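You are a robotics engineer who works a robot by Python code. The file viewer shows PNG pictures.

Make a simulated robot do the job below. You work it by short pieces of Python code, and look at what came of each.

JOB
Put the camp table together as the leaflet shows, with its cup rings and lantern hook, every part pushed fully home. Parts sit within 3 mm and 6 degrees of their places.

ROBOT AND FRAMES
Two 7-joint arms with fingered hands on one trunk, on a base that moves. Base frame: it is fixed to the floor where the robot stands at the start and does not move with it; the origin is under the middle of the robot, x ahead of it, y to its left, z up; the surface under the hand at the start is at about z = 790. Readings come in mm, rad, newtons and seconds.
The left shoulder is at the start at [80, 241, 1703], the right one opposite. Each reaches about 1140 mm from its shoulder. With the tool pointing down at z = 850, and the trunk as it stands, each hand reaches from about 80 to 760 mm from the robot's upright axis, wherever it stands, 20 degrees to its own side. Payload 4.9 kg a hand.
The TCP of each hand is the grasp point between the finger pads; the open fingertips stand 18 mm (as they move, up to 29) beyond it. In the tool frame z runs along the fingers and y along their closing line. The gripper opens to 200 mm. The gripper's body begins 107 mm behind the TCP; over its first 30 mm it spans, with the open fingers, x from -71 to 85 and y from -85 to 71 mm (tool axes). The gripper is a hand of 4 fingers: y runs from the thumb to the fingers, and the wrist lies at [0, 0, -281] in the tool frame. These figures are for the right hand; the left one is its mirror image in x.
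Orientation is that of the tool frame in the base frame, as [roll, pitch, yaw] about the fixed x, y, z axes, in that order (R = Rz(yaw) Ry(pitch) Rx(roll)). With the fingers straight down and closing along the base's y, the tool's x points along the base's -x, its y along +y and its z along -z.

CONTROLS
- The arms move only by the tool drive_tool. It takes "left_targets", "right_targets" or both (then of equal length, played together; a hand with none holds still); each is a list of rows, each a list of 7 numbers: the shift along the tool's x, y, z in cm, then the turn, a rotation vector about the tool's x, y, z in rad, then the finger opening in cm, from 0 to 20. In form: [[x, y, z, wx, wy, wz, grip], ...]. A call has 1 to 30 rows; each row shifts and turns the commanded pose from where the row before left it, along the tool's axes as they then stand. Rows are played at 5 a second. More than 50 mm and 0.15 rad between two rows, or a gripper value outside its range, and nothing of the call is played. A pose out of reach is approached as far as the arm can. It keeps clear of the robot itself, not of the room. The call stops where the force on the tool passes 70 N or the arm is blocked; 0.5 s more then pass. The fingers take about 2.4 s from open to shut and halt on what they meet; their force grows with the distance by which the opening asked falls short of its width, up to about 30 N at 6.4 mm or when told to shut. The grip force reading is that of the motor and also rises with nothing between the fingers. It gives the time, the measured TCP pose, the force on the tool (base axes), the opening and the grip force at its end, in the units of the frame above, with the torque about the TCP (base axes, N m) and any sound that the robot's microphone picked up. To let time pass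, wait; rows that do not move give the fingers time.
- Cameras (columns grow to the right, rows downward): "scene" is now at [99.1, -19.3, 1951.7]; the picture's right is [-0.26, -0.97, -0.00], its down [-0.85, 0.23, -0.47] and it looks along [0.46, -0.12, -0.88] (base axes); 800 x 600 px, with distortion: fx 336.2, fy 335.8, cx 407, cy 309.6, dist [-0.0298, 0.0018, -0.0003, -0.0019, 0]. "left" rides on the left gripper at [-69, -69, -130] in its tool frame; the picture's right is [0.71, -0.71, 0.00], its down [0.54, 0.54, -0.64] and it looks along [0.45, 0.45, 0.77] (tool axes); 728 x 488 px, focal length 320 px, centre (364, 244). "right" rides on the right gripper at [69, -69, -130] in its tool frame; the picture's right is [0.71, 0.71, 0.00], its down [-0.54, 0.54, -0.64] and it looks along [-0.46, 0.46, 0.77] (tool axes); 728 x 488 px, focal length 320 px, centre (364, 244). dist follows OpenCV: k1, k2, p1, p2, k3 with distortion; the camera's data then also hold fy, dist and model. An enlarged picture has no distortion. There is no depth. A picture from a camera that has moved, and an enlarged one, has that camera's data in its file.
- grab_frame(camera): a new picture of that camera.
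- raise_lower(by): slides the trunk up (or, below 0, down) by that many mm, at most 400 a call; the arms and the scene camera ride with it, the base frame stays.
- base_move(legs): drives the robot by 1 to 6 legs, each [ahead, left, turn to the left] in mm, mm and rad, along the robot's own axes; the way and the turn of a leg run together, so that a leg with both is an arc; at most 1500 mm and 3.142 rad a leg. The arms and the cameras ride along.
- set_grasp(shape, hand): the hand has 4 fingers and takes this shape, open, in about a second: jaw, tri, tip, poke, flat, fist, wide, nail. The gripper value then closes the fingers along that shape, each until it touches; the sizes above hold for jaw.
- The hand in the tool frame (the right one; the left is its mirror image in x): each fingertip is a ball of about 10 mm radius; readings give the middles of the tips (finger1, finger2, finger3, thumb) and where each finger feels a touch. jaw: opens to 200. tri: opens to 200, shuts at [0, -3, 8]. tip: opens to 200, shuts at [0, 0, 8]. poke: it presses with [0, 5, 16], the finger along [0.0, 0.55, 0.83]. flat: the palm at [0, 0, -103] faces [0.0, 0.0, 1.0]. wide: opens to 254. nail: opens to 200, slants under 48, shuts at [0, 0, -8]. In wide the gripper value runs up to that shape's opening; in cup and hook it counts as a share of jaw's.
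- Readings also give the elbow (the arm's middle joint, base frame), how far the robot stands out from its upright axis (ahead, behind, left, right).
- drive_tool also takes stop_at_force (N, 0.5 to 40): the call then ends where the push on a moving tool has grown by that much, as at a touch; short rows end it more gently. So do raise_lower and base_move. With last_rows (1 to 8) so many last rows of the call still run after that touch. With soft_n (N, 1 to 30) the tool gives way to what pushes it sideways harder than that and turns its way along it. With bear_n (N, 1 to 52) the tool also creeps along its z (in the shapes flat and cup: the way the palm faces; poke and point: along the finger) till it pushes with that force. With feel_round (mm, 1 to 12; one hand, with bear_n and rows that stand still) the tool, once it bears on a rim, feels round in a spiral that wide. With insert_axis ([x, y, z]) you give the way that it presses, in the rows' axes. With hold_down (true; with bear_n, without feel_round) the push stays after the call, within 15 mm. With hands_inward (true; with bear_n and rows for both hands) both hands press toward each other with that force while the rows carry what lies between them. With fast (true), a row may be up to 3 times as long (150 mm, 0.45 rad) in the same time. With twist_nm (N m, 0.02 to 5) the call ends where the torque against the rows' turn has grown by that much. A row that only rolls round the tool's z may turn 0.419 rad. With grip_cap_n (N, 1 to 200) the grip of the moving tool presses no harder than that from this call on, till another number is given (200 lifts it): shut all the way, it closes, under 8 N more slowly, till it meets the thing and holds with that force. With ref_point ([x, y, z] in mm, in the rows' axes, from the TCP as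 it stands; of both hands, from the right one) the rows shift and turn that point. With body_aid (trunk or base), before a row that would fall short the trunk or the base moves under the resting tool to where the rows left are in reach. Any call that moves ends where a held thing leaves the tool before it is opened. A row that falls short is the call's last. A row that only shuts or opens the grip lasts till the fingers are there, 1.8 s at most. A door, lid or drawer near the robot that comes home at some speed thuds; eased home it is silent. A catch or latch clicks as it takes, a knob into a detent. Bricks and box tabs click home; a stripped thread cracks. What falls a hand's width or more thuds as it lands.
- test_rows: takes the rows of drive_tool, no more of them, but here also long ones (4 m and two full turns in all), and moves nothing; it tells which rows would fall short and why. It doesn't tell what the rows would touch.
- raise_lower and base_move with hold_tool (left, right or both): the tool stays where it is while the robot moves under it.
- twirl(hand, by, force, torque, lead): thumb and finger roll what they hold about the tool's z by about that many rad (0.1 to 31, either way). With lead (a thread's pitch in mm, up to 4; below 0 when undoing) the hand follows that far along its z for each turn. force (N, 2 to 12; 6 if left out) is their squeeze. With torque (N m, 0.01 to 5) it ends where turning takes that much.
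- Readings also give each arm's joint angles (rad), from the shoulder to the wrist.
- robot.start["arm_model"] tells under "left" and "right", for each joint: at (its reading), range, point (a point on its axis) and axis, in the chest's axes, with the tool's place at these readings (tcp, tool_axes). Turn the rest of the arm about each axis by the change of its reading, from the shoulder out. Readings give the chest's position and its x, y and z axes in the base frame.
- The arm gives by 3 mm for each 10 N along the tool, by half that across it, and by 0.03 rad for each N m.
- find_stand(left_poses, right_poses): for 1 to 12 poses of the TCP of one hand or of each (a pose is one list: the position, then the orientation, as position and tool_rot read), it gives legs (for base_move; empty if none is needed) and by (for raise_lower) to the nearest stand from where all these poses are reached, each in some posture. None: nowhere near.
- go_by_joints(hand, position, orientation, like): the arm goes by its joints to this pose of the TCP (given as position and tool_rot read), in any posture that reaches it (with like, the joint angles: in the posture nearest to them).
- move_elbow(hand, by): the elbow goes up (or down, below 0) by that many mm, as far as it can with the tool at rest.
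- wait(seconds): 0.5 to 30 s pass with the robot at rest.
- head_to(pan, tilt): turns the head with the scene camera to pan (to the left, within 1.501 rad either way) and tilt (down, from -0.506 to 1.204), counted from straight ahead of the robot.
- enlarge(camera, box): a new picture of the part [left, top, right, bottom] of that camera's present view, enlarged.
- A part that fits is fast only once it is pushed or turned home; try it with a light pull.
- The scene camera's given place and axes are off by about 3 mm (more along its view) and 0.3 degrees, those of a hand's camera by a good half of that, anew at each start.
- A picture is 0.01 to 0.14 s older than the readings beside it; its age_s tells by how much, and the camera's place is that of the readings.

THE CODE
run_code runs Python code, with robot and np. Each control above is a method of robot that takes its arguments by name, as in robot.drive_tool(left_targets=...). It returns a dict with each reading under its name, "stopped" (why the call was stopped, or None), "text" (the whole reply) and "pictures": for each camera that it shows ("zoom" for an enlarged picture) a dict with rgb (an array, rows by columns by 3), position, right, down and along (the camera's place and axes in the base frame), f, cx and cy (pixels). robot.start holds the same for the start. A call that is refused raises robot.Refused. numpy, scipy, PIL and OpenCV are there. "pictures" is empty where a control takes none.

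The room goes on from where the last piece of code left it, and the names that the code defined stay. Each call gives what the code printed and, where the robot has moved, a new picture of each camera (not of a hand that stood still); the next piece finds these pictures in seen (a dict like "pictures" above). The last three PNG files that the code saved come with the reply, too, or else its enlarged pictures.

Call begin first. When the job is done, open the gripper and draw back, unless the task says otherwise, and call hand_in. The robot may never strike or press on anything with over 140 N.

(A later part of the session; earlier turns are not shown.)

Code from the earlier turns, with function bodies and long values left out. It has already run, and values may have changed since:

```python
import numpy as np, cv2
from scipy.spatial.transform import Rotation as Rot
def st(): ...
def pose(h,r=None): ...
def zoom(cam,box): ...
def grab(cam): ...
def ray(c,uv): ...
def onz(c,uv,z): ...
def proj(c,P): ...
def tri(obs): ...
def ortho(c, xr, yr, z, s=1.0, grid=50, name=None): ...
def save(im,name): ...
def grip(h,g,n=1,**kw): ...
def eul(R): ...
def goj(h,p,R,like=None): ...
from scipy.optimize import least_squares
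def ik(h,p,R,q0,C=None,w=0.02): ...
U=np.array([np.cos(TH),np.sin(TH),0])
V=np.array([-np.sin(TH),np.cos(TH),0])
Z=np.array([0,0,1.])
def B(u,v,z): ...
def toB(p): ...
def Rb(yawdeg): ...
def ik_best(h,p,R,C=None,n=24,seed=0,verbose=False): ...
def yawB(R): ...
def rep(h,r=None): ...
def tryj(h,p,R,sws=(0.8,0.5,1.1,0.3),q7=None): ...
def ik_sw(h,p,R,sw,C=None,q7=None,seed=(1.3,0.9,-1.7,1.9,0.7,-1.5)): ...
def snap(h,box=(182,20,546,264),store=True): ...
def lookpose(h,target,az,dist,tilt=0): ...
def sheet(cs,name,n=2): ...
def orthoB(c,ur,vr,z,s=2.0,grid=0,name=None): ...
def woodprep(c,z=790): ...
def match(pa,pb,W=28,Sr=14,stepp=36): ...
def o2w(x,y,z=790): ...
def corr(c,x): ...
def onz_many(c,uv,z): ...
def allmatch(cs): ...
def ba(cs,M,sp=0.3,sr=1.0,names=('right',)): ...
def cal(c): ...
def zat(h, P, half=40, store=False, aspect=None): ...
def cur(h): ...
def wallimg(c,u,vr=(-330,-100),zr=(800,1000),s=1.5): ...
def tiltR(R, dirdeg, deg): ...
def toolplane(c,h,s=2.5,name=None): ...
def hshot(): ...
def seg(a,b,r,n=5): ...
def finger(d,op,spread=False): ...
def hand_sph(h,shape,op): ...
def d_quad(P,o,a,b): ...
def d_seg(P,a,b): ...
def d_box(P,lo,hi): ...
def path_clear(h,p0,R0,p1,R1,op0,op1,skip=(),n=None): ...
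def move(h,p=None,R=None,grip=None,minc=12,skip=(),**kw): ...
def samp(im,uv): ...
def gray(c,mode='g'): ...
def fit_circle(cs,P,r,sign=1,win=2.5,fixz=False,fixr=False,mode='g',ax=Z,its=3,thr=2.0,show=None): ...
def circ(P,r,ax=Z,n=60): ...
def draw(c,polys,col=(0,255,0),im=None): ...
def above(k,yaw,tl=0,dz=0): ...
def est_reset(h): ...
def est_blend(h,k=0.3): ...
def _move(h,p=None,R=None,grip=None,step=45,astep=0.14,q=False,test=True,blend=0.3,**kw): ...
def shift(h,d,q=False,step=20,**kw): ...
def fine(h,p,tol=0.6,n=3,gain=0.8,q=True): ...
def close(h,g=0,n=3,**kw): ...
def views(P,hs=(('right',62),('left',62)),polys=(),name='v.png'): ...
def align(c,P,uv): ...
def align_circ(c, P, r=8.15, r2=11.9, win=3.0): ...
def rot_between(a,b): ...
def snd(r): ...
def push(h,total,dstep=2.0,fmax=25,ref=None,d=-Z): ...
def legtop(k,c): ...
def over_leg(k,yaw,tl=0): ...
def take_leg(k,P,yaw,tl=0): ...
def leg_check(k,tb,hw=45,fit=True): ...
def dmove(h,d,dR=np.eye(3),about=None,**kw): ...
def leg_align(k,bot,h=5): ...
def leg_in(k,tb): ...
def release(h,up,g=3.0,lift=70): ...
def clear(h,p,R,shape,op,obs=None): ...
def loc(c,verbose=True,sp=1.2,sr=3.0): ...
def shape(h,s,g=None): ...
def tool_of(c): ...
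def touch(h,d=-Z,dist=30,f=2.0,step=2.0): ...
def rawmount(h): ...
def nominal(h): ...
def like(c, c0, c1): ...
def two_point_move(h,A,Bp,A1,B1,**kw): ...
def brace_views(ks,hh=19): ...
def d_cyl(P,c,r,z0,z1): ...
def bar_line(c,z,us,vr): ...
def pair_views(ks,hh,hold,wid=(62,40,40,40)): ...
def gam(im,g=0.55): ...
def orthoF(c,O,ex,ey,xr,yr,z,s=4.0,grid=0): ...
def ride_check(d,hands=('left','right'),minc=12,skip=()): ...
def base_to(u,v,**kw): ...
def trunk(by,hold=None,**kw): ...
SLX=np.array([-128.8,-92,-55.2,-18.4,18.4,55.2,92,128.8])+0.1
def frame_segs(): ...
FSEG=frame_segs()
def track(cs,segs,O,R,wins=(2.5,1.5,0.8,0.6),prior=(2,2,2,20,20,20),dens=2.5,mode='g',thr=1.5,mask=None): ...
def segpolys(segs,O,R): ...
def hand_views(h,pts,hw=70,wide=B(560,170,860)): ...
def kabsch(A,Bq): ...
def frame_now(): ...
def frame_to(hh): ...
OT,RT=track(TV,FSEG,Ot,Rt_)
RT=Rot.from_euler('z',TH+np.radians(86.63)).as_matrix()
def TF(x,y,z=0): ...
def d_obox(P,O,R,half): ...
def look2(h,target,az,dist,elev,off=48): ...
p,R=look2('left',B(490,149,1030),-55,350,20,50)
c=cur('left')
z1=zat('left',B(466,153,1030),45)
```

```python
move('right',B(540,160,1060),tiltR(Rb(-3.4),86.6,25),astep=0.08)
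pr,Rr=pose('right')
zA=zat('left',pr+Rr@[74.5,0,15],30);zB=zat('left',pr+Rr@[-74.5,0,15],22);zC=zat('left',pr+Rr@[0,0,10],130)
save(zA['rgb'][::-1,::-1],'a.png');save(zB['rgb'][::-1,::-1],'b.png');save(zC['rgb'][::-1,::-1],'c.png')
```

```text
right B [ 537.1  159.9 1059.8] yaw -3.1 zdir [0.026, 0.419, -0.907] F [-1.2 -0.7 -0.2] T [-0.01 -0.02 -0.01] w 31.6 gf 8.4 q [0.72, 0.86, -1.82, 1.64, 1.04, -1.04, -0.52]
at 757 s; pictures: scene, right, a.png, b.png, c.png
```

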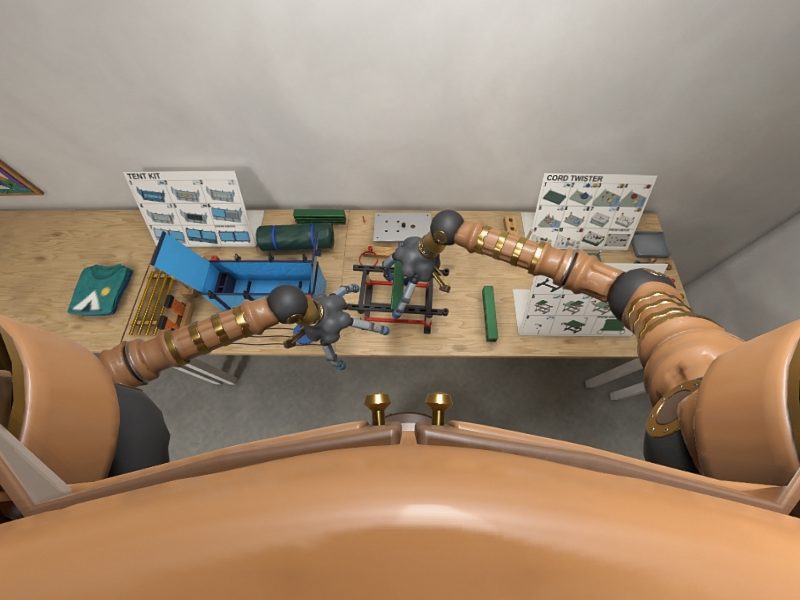

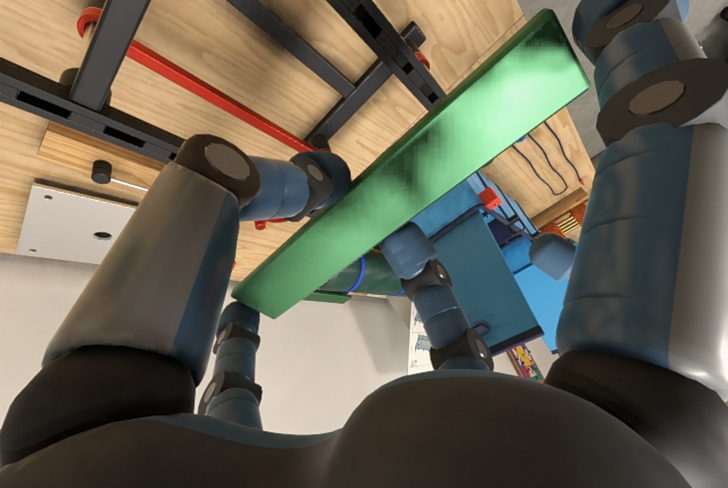

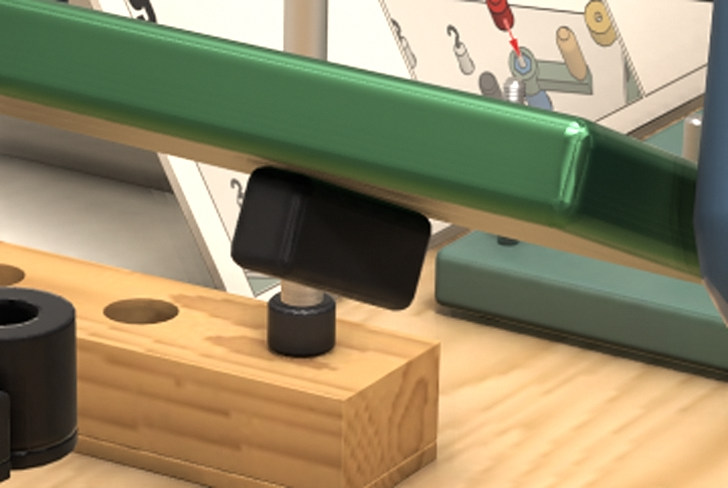

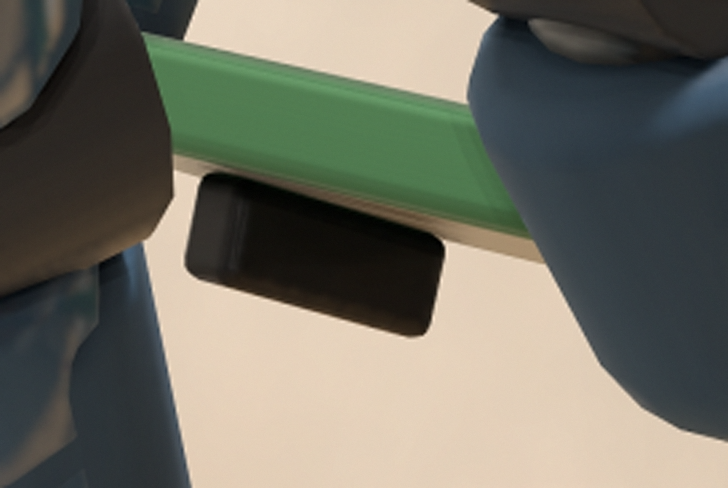

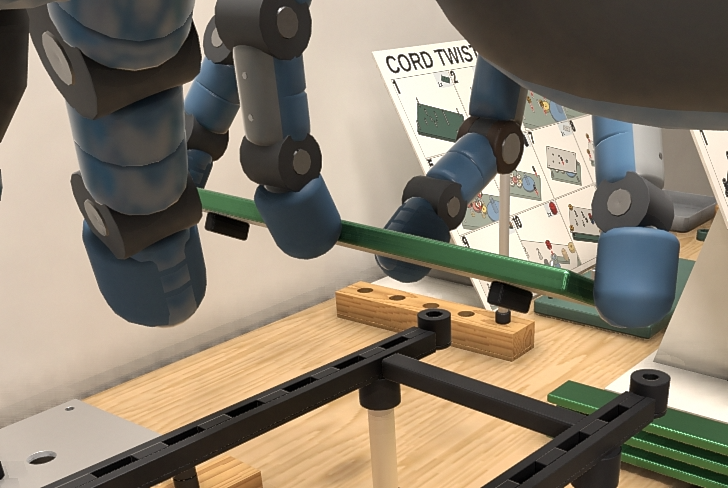

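```python
def box_sil(cp,cen,half,r,trim=1.0):
    # silhouettes of a rounded box, cp camera place in the box's parent frame
    out=[];cen=np.array(cen,float);half=np.array(half,float)
    for ax in range(3):
        i,j=[k for k in range(3) if k!=ax]
        for si in (-1,1):
            for sj in (-1,1):
                m=cen.copy();m[i]+=si*(half[i]-r);m[j]+=sj*(half[j]-r)
                v=m-cp;v[ax]=0;L=np.linalg.norm(v);v/=L
                for s in (-1,1):
                    n=np.zeros(3);n[i]=-v[j]*s;n[j]=v[i]*s
                    n=n*np.sqrt(1-(r/L)**2)-v*r/L
                    if n[i]*si>=0 and n[j]*sj>=0:
                        e=np.zeros(3);e[ax]=half[ax]-r-trim
                        out.append((m+r*n-e,m+r*n+e))
    return out
SL=dict(L=104.,W=17.,T=7.,r=1.3,tw=10.2,tt=3.1,tl=8.7,tr=1.2,ty=74.5)
def slat_segs(c,O,R,ten=False):
    cp=R.T@(c['p']-O)
    s=box_sil(cp,[0,0,-SL['T']/2],[SL['L'],SL['W'],SL['T']/2],SL['r'])
    if ten:
        for sg in (-1,1): s+=box_sil(cp,[sg*SL['ty'],0,-SL['T']-SL['tl']/2],[SL['tt'],SL['tw'],SL['tl']/2],SL['tr'],0.2)
    return s
FLIP=np.diag([-1.,1,-1])
def slat_views(h='right'):
    p,R=pose(h)
    return [zat(h,p+R@[x,0,6],hw) for x,hw in ((82,95),(0,110),(-75,60))]
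def slat_fit(cs,O,R,first=True):
    if first: O,R=track(cs,slat_segs(cs[0],O,R),O,R,wins=(4,3,2,1.2),mode='green',prior=(4,4,4,60,60,60),thr=3)
    return track(cs,slat_segs(cs[0],O,R),O,R,wins=(1.2,0.8,0.6),mode='green',prior=(4,4,4,60,60,60),thr=3,dens=1.5)
sv=slat_views();pr,Rr=tool_of(sv[0])
Os,Rs=slat_fit(sv,pr+Rr@[0,0,4.5],Rr@FLIP)
print('in tool',Rr.T@(Os-pr),Rot.from_matrix((Rr@FLIP).T@Rs).as_rotvec(degrees=True))
sheet([draw(c,segpolys(slat_segs(c,Os,Rs),Os,Rs),(255,0,255)) for c in sv],'a.png')
sheet([draw(c,segpolys(slat_segs(c,Os,Rs,True),Os,Rs),(255,0,255))[::-1,::-1] for c in (zA,zB)],'b.png')
```

```text
track shift [-0.37 -0.28  0.7 ] rot mrad [19.38 -5.72 -3.09] n 186 med 0.06
track shift [-0.13  0.13 -0.13] rot mrad [ 1.57 -2.16 -2.21] n 287 med 0.05
in tool [0.49 0.08 3.9 ] [ 1.22 -0.48 -0.12]
at 757 s; pictures: a.png, b.png
```

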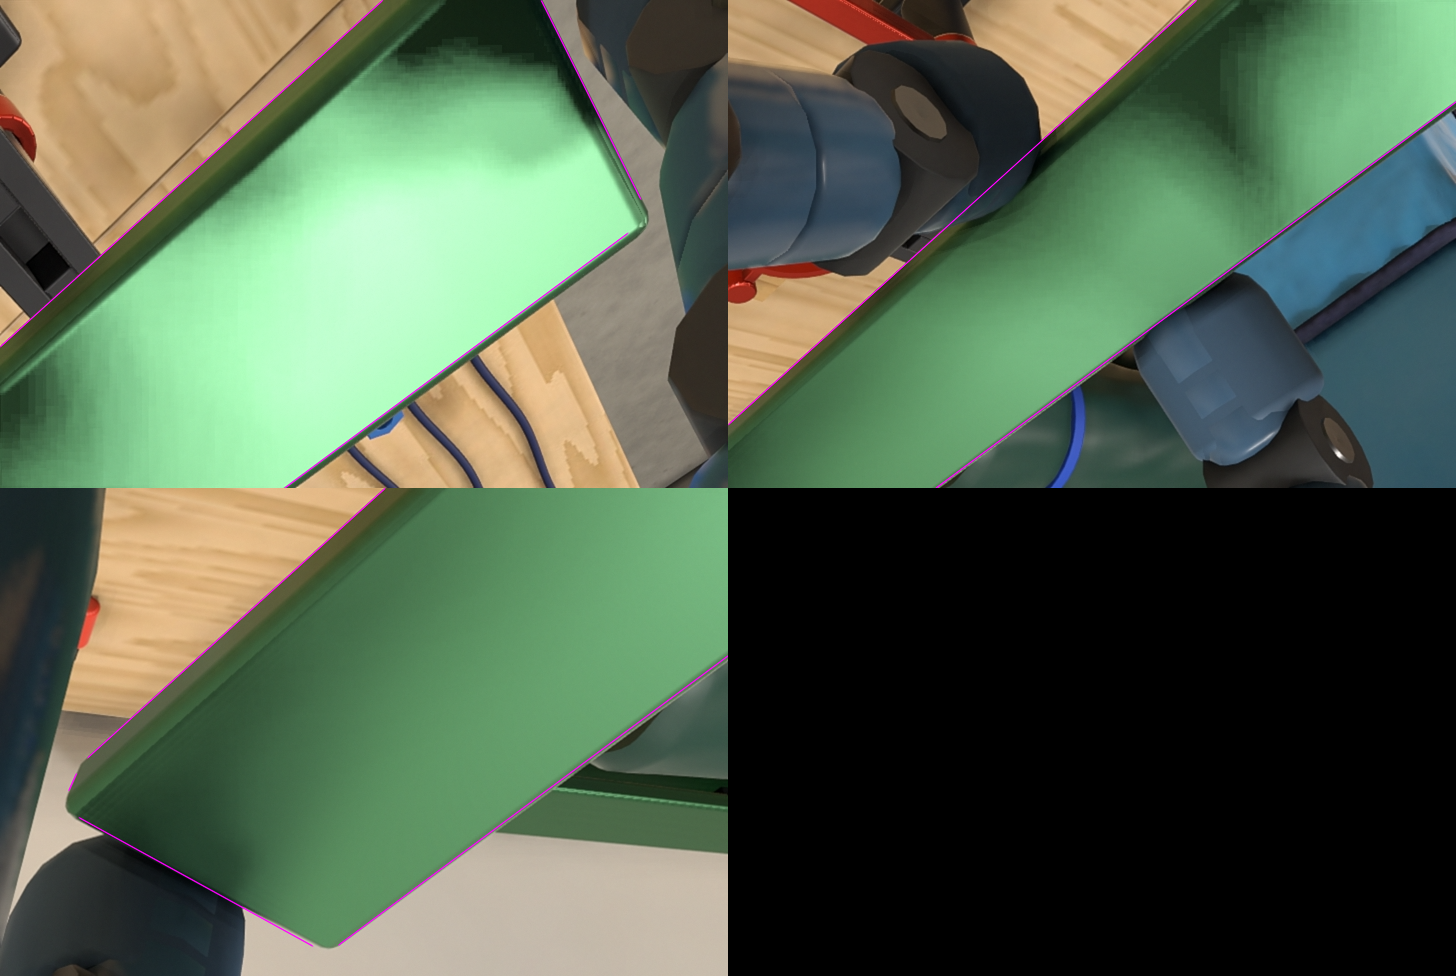

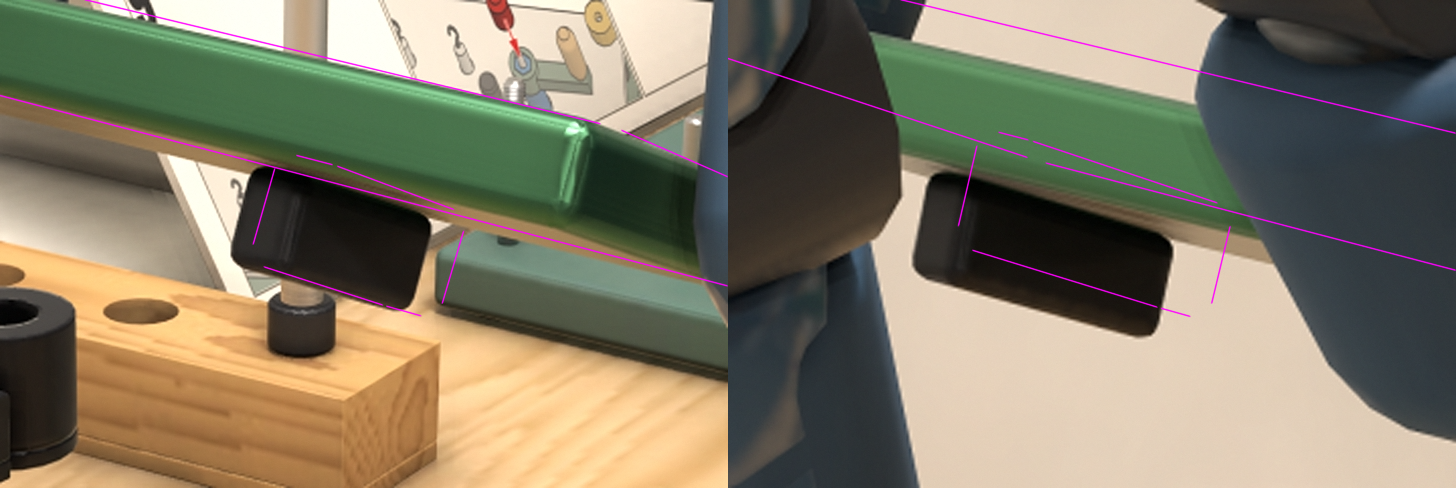

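```python
def gray(c,mode='g'):
    k='_'+mode
    if k not in c:
        im=c['rgb'].astype(np.float32)
        if mode=='gr':
            im=cv2.GaussianBlur(im,(0,0),1.0);g=200*(im[...,1]-im[...,0])/(im[...,1]+im[...,0]+12)
        else: g=im.mean(2) if mode=='g' else (im[...,0]-im[...,1]*1.3 if mode=='r' else im[...,1]-im[...,0])
        c[k]=cv2.GaussianBlur(g,(0,0),0.8)
    return c[k]
def slat_fit(cs,O,R,first=True):
    if first: O,R=track(cs,slat_segs(cs[0],O,R),O,R,wins=(3,2,1.2),mode='gr',prior=(4,4,4,60,60,60),thr=3)
    return track(cs,slat_segs(cs[0],O,R),O,R,wins=(1.2,0.8,0.6),mode='gr',prior=(4,4,4,60,60,60),thr=3,dens=1.5)
def slat_views(h='right'):
    p,R=pose(h)
    return [zat(h,p+R@[x,0,6],hw) for x,hw in ((92,90),(0,110),(-75,60))]
sv=slat_views();pr,Rr=tool_of(sv[0])
Os,Rs=slat_fit(sv,pr+Rr@[0,0,4.5],Rr@FLIP)
print('in tool',Rr.T@(Os-pr),Rot.from_matrix((Rr@FLIP).T@Rs).as_rotvec(degrees=True))
sheet([draw(c,segpolys(slat_segs(c,Os,Rs),Os,Rs),(255,0,255)) for c in sv]+[cv2.cvtColor(np.clip(gray(sv[0],'gr')*2+100,0,255).astype(np.uint8),cv2.COLOR_GRAY2RGB)],'a.png')
# left view: fit pose with tenons
Ol,Rl=Os,Rs
Ol,Rl=track([zA,zB,zC],slat_segs(zA,Ol,Rl,True),Ol,Rl,wins=(4,3,2,1.2,0.8),prior=(3,3,3,20,20,20),dens=1.0)
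Ol,Rl=track([zA,zB],slat_segs(zA,Ol,Rl,True),Ol,Rl,wins=(1.2,0.8),prior=(3,3,3,20,20,20),dens=1.0)
sheet([draw(c,segpolys(slat_segs(c,Ol,Rl,True),Ol,Rl),(255,0,255))[::-1,::-1] for c in (zA,zB)],'b.png')
```

```text
track shift [ 0.51 -1.06  1.61] rot mrad [11.52  8.15 10.08] n 170 med 0.07
track shift [ 0.03 -0.01  0.01] rot mrad [-0.88  0.65  0.74] n 294 med 0.06
in tool [-0.6  -0.26  2.59] [0.58 0.75 0.33]
track shift [ 5.53 -2.17 -4.  ] rot mrad [ 27.95 -15.73  22.74] n 760 med 0.21
track shift [ 0.28 -0.53 -0.18] rot mrad [2.03 0.15 0.05] n 343 med 0.13
at 757 s; pictures: a.png, b.png
```

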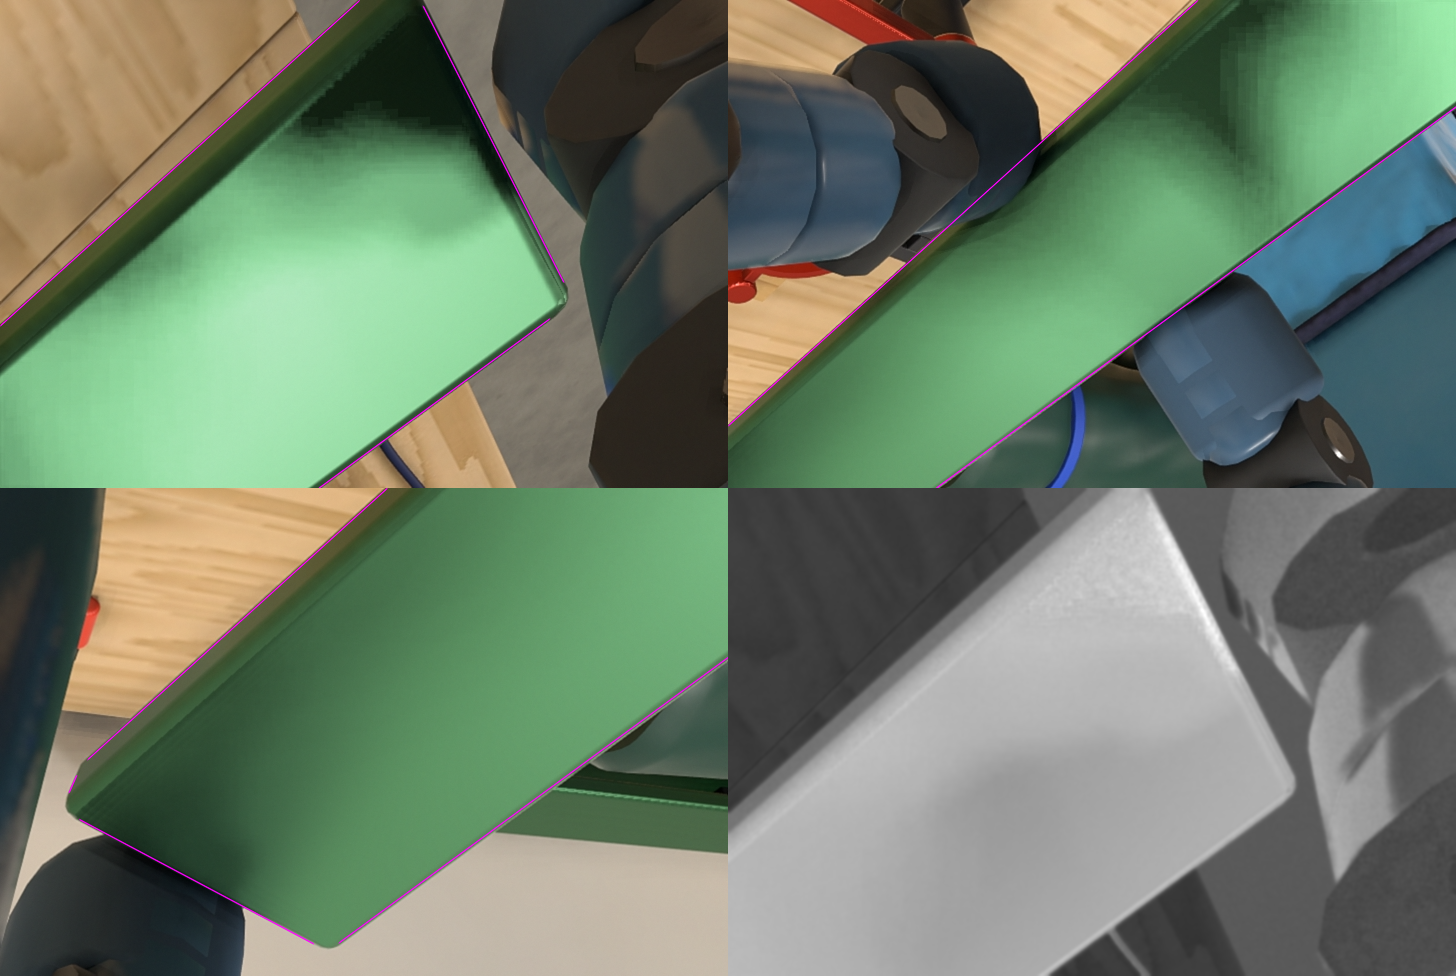

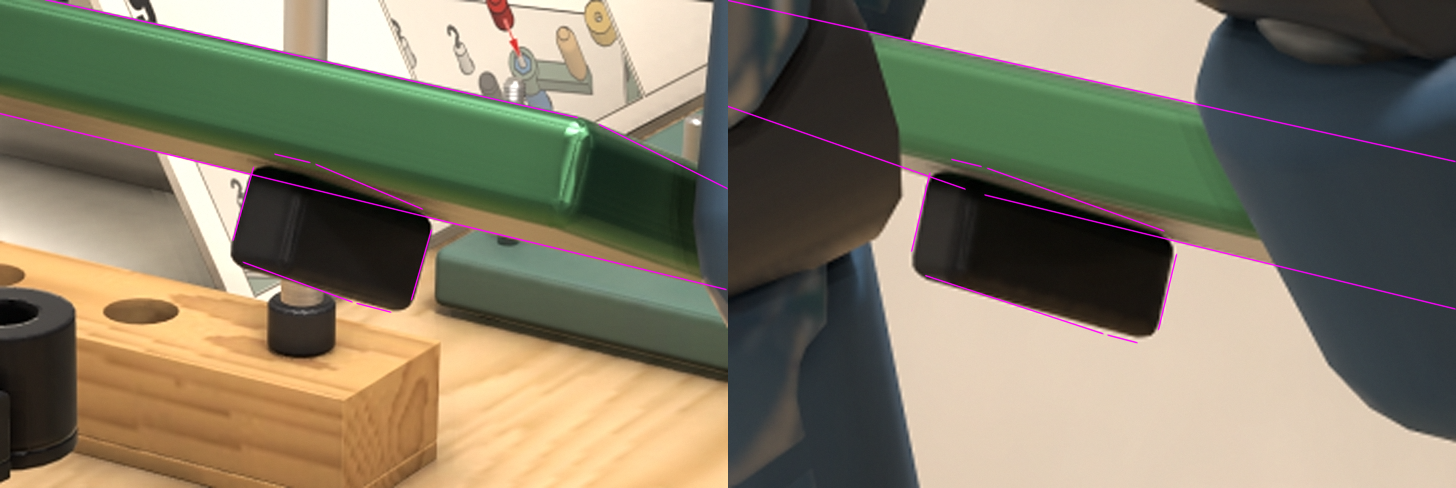

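```python
RF=lambda roll=0: Rot.from_rotvec(-RT[:,1]*np.radians(roll)).as_matrix()@np.stack([RT[:,1],RT[:,0],-RT[:,2]],1)
print(toB(RF()[:,0]),toB(RF()[:,1]),toB(RF(12)[:,1]),np.linalg.det(RF()), toB(Rb(-3.4)[:,0]))
p,R=look2('left',TF(128.8,60,3),-50,340,20,50)
print(toB(p),{k:v for k,v in clear('left',p,R,'jaw',200).items() if v<60})
move('left',p+Z*70,R)
move('left',p,R)
move('right',TF(60,0,80),RF(0),astep=0.08,skip=('table','legFL','legBL','legFR','legBR'))
```

```text
[-1.    0.06  0.  ] [0.06 1.   0.  ] [0.06 0.98 0.21] 1.0 [-1.    0.06  0.  ]
[392.1  445.57 977.66] {'flap': 30.6}
left B [ 395.5  446.5 1046.4] yaw 173.2 zdir [0.214, -0.266, -0.94] F [0.4 0.9 0.3] T [-0.01  0.01  0.  ] w 199.0 gf 0.1 q [1.56, 1.15, -2.34, 2.05, 0.82, -0.84, -0.87] 
left B [393.  444.6 976.8] yaw 173.5 zdir [0.221, -0.259, -0.94] F [-0.3 -0.8 -0.3] T [ 0.01 -0.01  0.01] w 199.0 gf 0.0 q [1.56, 1.05, -2.4, 1.9, 0.76, -0.76, -0.9] 
right B [ 565.   234.1 1027.1] yaw -3.5 zdir [-0.001, -0.001, -1.0] F [0.4 0.2 0.4] T [ 0.05 -0.01  0.  ] w 31.4 gf 7.9 q [0.17, 0.96, -1.69, 1.27, 1.01, -1.3, -0.29]
at 760 s; pictures: scene, right, left
```

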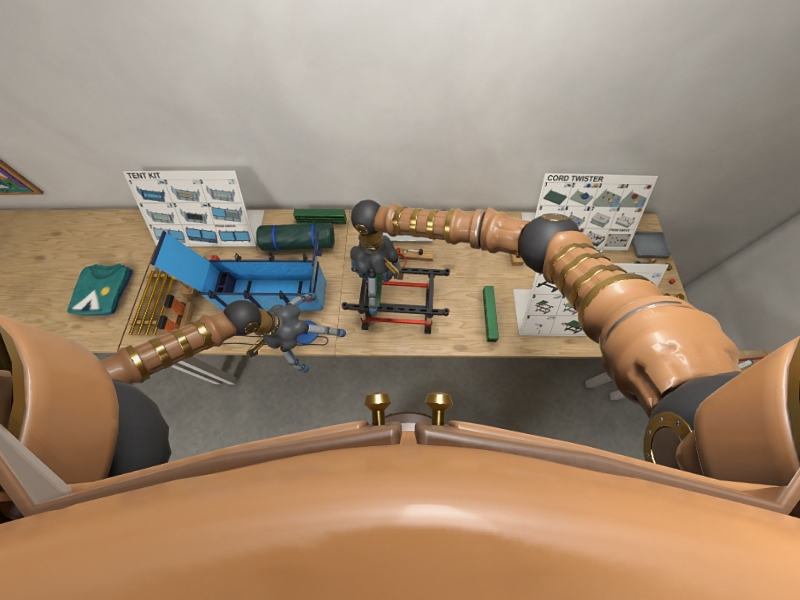

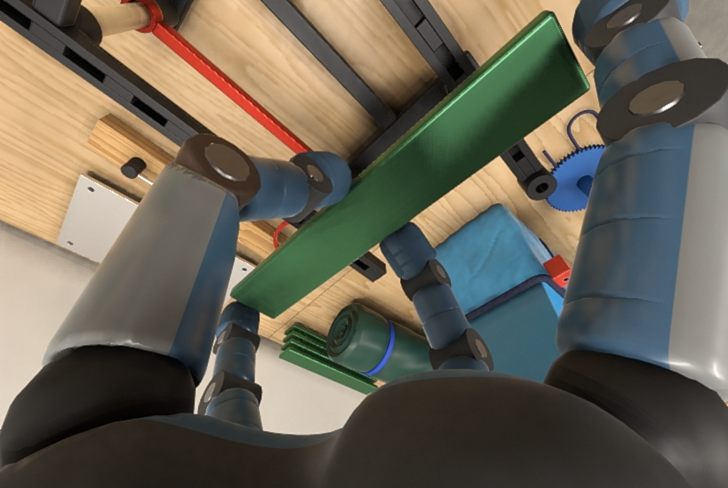

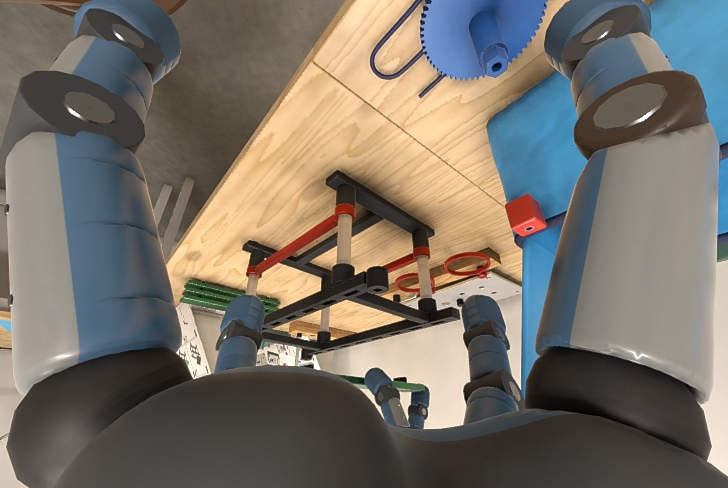

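```python
TSK=('table','legFL','legBL','legFR','legBR')
move('right',TF(128.8,0,60),RF(0),skip=TSK,step=25)
move('right',TF(128.8,0,8+15.7+4),RF(0),skip=TSK,step=12)
def frame_views(h,X):
    if h=='right': return [zat(h,TF(X-35,74.5,0),130),zat(h,TF(X+10,-74.5,0),70),zat(h,TF(X+30,74.5,0),90),zat(h,TF(X-30,0,0),300)]
    return [zat(h,TF(X,74.5,8),48),zat(h,TF(X,-74.5,8),40),zat(h,TF(X-40,0,0),130)]
fv=frame_views('right',128.8);lv=frame_views('left',128.8)
Or_,Rr_=track(fv,FSEG,OT,RT,prior=(3,3,3,8,8,15),wins=(3,2,1.2,0.8,0.6))
Ol_,Rl_=track(lv,FSEG,OT,RT,prior=(3,3,3,8,8,15),wins=(3,2,1.2,0.8,0.6))
sheet([draw(c,segpolys(FSEG,Or_,Rr_)) for c in fv],'a.png')
sheet([draw(c,segpolys(FSEG,Ol_,Rl_))[::-1,::-1] for c in lv]+[gam(lv[0]['rgb'])[::-1,::-1]],'b.png')
```

```text
right B [ 568.1  302.7 1008.1] yaw -3.5 zdir [0.002, 0.001, -1.0] F [-0.6  0.3  0. ] T [ 0.03 -0.03 -0.04] w 31.4 gf 7.7 q [-0.05, 0.96, -1.62, 1.03, 1.04, -1.24, -0.31] 
right B [568.4 302.  974.4] yaw -3.3 zdir [0.005, 0.0, -1.0] F [-0.5 -0.2 -0.2] T [0.   0.   0.01] w 31.4 gf 8.2 q [-0.1, 0.93, -1.6, 0.92, 1.04, -1.18, -0.36] 
track shift [ 0.86 -0.18  0.03] rot mrad [4.01 0.44 0.21] n 298 med 0.21
track shift [0.82 1.31 0.89] rot mrad [ 1.58 -2.83 -1.73] n 591 med 0.23
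at 763 s; pictures: scene, right, a.png, b.png
```

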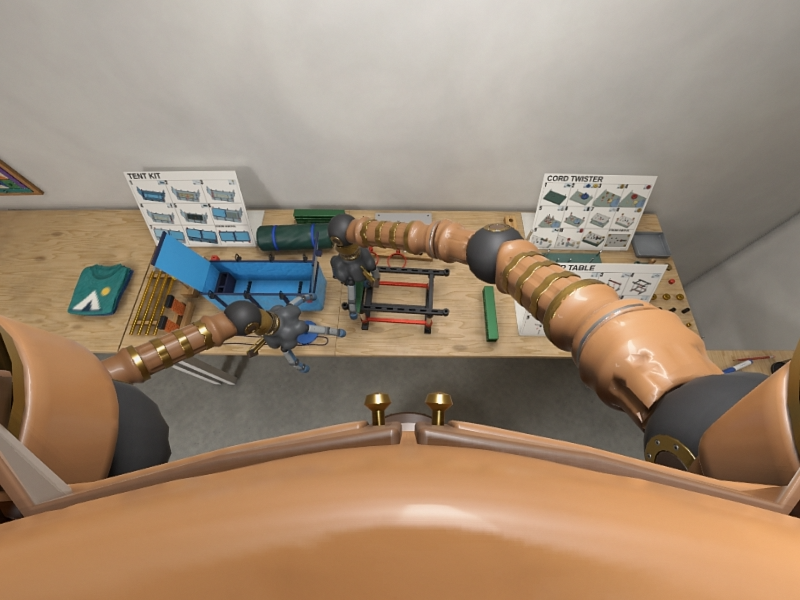

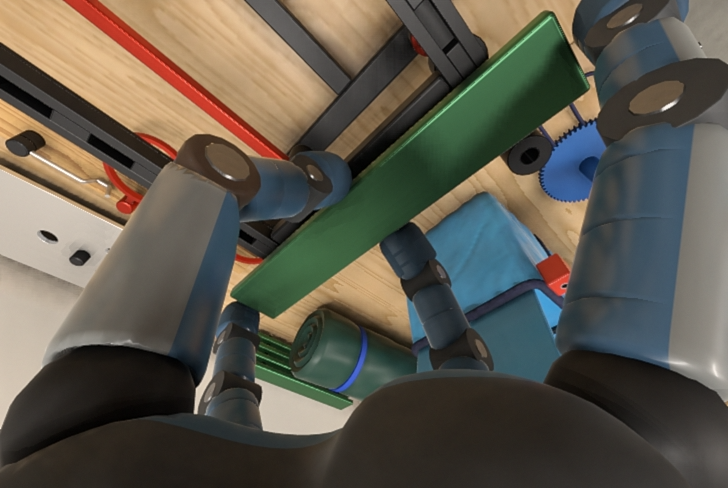

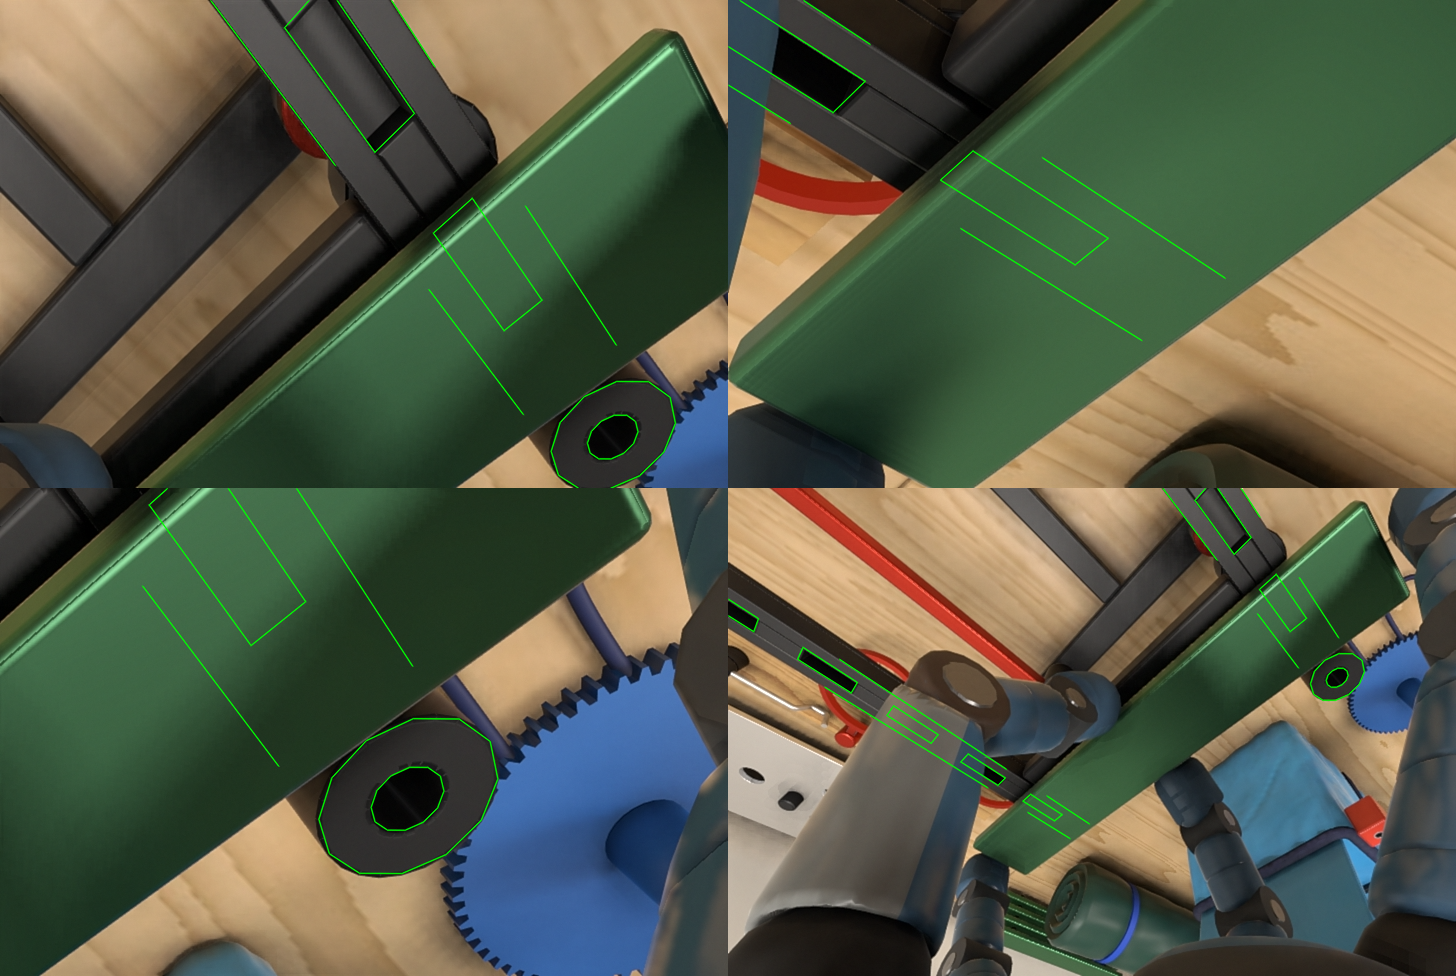

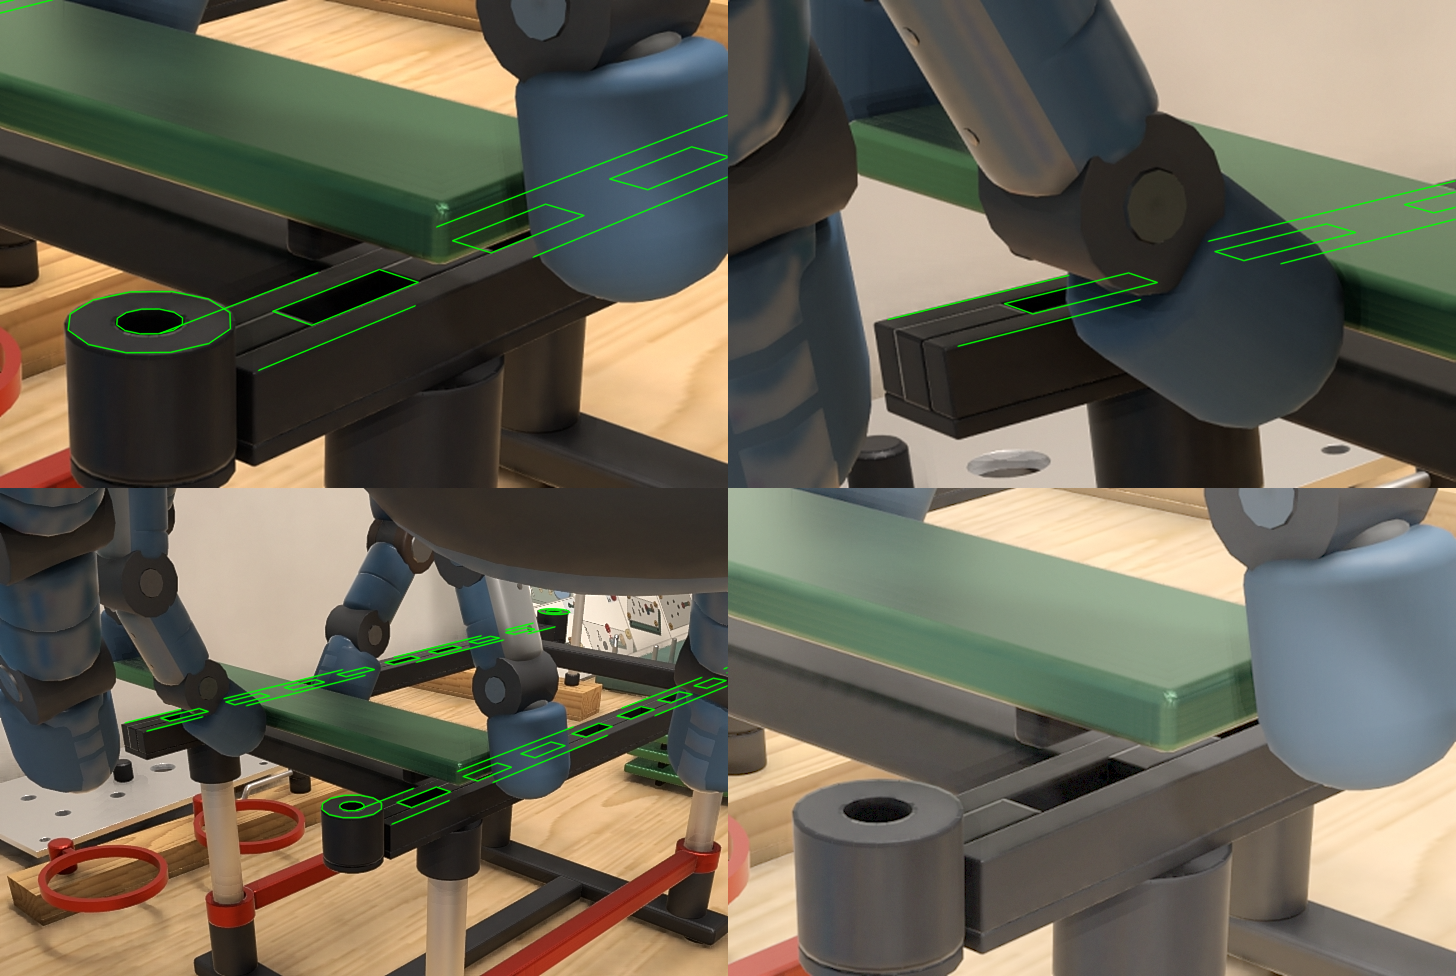

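```python
def toframe(cs,O,R):
    dR=RT@R.T;out=[]
    for c in cs:
        d=dict(c);d['R']=dR@c['R'];d['p']=OT+dR@(c['p']-O);out.append(d)
    return out
def edge_obs(c,segf,x,win,mode='gr',dens=1.5,thr=3):
    segs=segf(c,x);P=[];T=[];ids=[]
    for k,(a,b) in enumerate(segs):
        L=np.linalg.norm(b-a);n=max(1,int(L/dens))
        for t in (np.arange(n)+.5)/n: P.append(a+t*(b-a));T.append((b-a)/L);ids.append((k,t))
    W=np.array(P);T=np.array(T);ids=np.array(ids)
    dep=(W-c['p'])@c['R'][:,2];uv=proj(c,W);t=proj(c,W+0.5*T)-uv;t/=np.linalg.norm(t,axis=1)[:,None]+1e-9;n=np.stack([t[:,1],-t[:,0]],1)
    sc=c['f']/np.maximum(dep,1);ts=np.linspace(-win,win,33);H,Wd=c['rgb'].shape[:2]
    idx=np.nonzero((dep>20)&(uv[:,0]>4)&(uv[:,0]<Wd-4)&(uv[:,1]>4)&(uv[:,1]<H-4))[0]
    if len(idx)==0: return None
    q=uv[idx,None,:]+n[idx,None,:]*(ts[None,:,None]*sc[idx,None,None])
    g=samp(gray(c,mode),q.reshape(-1,2)).reshape(len(idx),-1)
    if mode=='g': g=40*np.log(g+12)
    dg=np.nan_to_num(np.abs(np.gradient(g,ts,axis=1)));k=dg.argmax(1);good=(k>0)&(k<32)&(dg.max(1)>thr)
    return dict(c=c,ids=ids[idx[good]],q=q[np.arange(len(idx)),k][good],n=n[idx][good],sc=sc[idx][good],ns=len(segs))
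def gfit(cms,segf,x0,prior,wins=(2,1.2,0.8,0.6),verbose=True):
    x=np.array(x0,float)
    def res(x,ob):
        out=[]
        for o in ob:
            s=np.array(segf(o['c'],x,o.get('x')))
            k=o['ids'][:,0].astype(int);t=o['ids'][:,1:2];W=s[k,0]*(1-t)+s[k,1]*t
            out.append(((proj(o['c'],W)-o['q'])*o['n']).sum(1)/o['sc'])
        return out
    for win in wins:
        ob=[]
        for c,m in cms:
            o=edge_obs(c,segf,x,win,m)
            if o is not None and len(o['q']): o['x']=x.copy();ob.append(o)
        def f(y):
            d=np.concatenate(res(y,ob))/0.2
            return np.r_[np.sign(d)*np.sqrt(np.log1p(d*d))*0.5,(y-x0)/np.array(prior)]
        x=least_squares(f,x).x
    if verbose: print('gfit',[(len(e),round(float(np.median(abs(e))),2)) for e in res(x,ob)])
    return x
RS0=np.stack([-RT[:,1],RT[:,0],RT[:,2]],1)   # seated slat: x to the back, y to frame +X
def slat_pose(x): return TF(*x[:3]),Rot.from_rotvec(RT@np.radians(x[3:6])).as_matrix()@RS0
def slat_segf(c,x,xs=None):
    xs=x if xs is None else xs
    O,R=slat_pose(x);Os,Rs=slat_pose(xs);cp=Rs.T@(c['p']-Os)
    L,W,T=x[6:9] if len(x)>6 else (SL['L'],SL['W'],SL['T'])
    return [(O+R@a,O+R@b) for a,b in box_sil(cp,[0,0,-T/2],[L,W,T/2],SL['r'])]
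sv=slat_views();lv2=[zat('left',TF(128.8,95,20),40),zat('left',TF(128.8,45,20),40),zat('left',TF(128.8,-70,20),40)]
svF=toframe(sv,Or_,Rr_);lvF=toframe(lv2,Ol_,Rl_)
pr,Rr=tool_of(svF[0]);x0=np.r_[RT.T@(pr+Rr@[0,0,3.5]-OT),0,0,0]
print('x0',x0)
xr=gfit([(c,'gr') for c in svF],slat_segf,x0,(4,4,4,3,3,3));print('right only',xr)
xb=gfit([(c,'gr') for c in svF+lvF],slat_segf,xr,(4,4,4,3,3,3));print('both',xb)
xd=gfit([(c,'gr') for c in svF+lvF],slat_segf,np.r_[xb,104,17,7],(4,4,4,3,3,3,1,1,1));print('dims',xd)
sheet([draw(c,[np.array(s) for s in slat_segf(c,xd)],(255,0,255))[::-1,::-1] for c in lvF]+[draw(svF[0],[np.array(s) for s in slat_segf(svF[0],xd)],(255,0,255))],'a.png')
```

```text
x0 [128.03  -0.17  21.81   0.     0.     0.  ]
gfit [(55, 0.04), (108, 0.05), (97, 0.06)]
right only [127.95  -0.74  22.24   0.28  -0.62  -0.14]
gfit [(55, 0.07), (124, 0.07), (94, 0.15), (89, 0.04), (152, 0.05), (134, 0.13)]
both [127.94  -0.88  22.51   0.47   0.7   -0.06]
gfit [(55, 0.04), (117, 0.07), (97, 0.05), (89, 0.04), (152, 0.04), (122, 0.11)]
dims [127.89  -0.79  22.61   0.47   0.3   -0.04 103.84  17.02   7.25]
at 763 s; pictures: a.png
```

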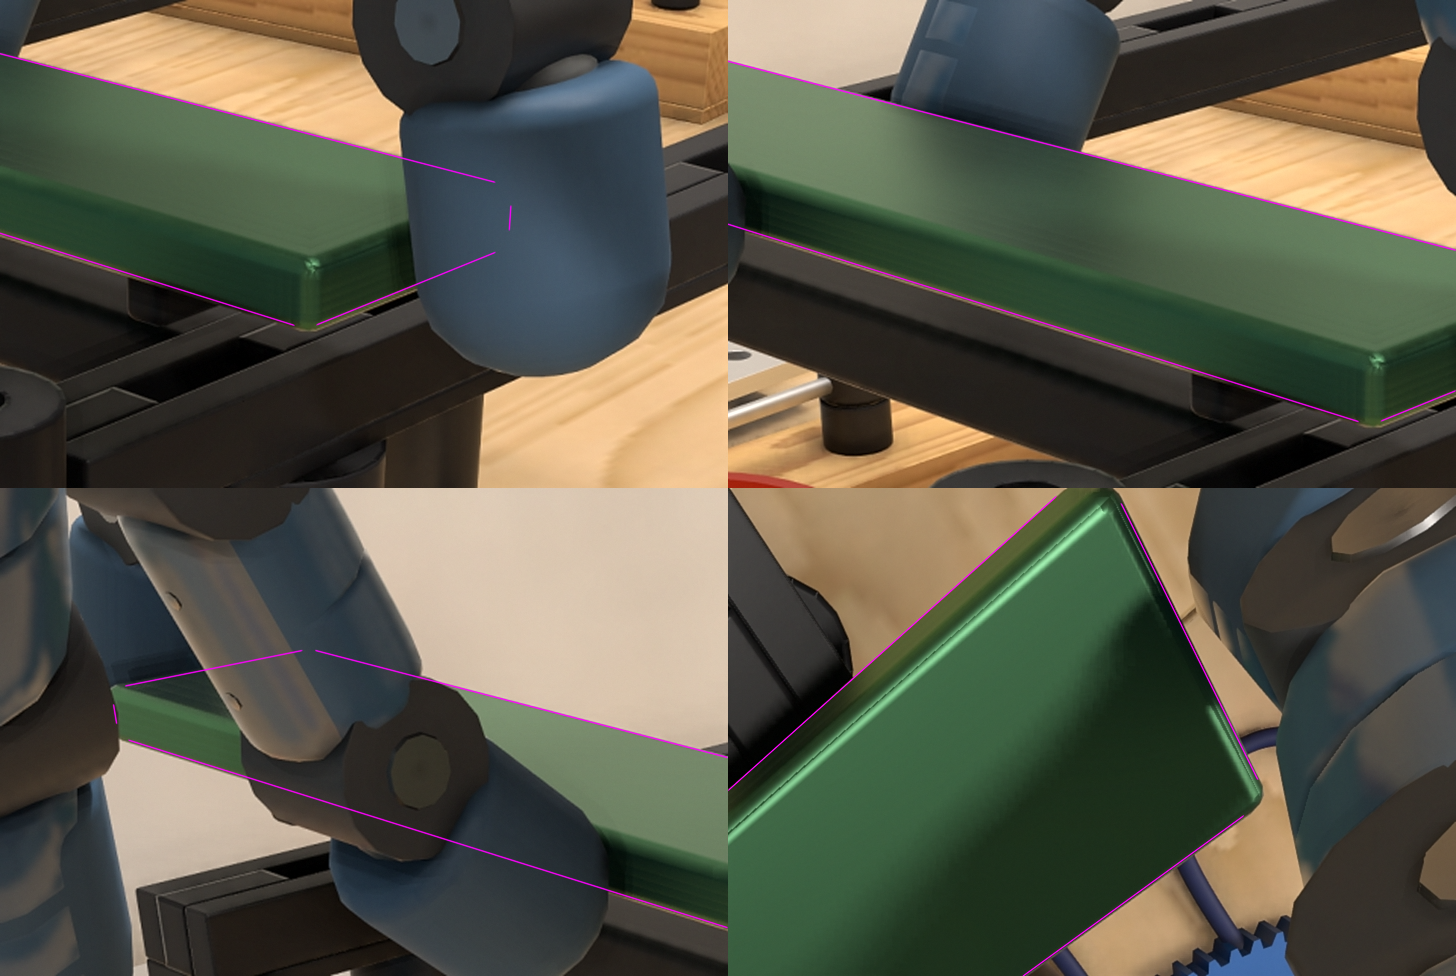

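```python
print(SLX)
SL['T']=7.2;SL['L']=103.9
PLACED=[]
def fsegs(X):
    cov=PLACED+[X]
    return [s for s in FSEG if not (abs(s[0][2])<1 and any(abs((s[0][0]+s[1][0])/2-x)<19 for x in cov))]
def meas(X,roll=0,show=False):
    global LASTM
    fv=[zat('right',TF(X-38,74.5,0),130),zat('right',TF(X-25,-74.5,0),70),zat('right',TF(X+30,74.5,0),90),zat('right',TF(X-30,0,0),300),zat('right',TF(X-125,-74.5,0),90)]
    segs=fsegs(X)
    O,R=track(fv,segs,OT,RT,prior=(3,3,3,6,6,12),wins=(3,2,1.2,0.8,0.6))
    sv=toframe(slat_views(),O,R);pr,Rr=tool_of(sv[0])
    x0=np.r_[RT.T@(pr+Rr@[0,0,3.5]-OT),np.degrees(RT.T@Rot.from_matrix(Rr@FLIP@RS0.T).as_rotvec())]
    x=gfit([(c,'gr') for c in sv],slat_segf,x0,(4,4,4,3,0.7,3),wins=(3,2,1.2,0.8,0.6))
    Os,Rs=slat_pose(x);tb=-SL['T']-8.5
    print('slat',x,'hand',x0)
    for nm,sx in (('front',-74.5),('back',74.5)):
        print('  ',nm,'tenon corners',[(RT.T@(Os+Rs@[sx,sy,tb]-OT)-[X,-sx,0]).round(2) for sy in (-10.1,10.1)])
    LASTM=(fv,O,R,sv,x)
    if show: sheet([draw(c,segpolys(segs,O,R)) for c in fv[:2]+fv[3:]]+[draw(c,[np.array(s) for s in slat_segf(c,x)],(255,0,255)) for c in (sv[0],sv[2])],'m.png')
    return x
shift('right',RT@[1.0,0.8,-4.5],step=3)
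x=meas(128.9,show=True)
```

```text
[-128.7  -91.9  -55.1  -18.3   18.5   55.3   92.1  128.9]
right B [568.6 302.5 969.2] yaw -3.5 zdir [0.004, 0.001, -1.0] F [ 0.1  0.3 -0.9] T [-0.01 -0.    0.02] w 31.4 gf 7.7 q [-0.12, 0.92, -1.59, 0.9, 1.04, -1.17, -0.37] 
track shift [0.08 1.07 0.67] rot mrad [0.81 4.32 1.55] n 295 med 0.21
gfit [(57, 0.05), (115, 0.08), (95, 0.07)]
slat [128.98   0.16  18.91   0.5   -0.4    0.91] hand [129.03   0.34  18.31  -0.3   -0.17  -0.19]
   front tenon corners [array([-11.1 ,   0.13,   3.78]), array([9.1 , 0.45, 3.93])]
   back tenon corners [array([-8.73,  0.15,  2.5 ]), array([11.46,  0.47,  2.65])]
at 763 s; pictures: scene, right, m.png
```

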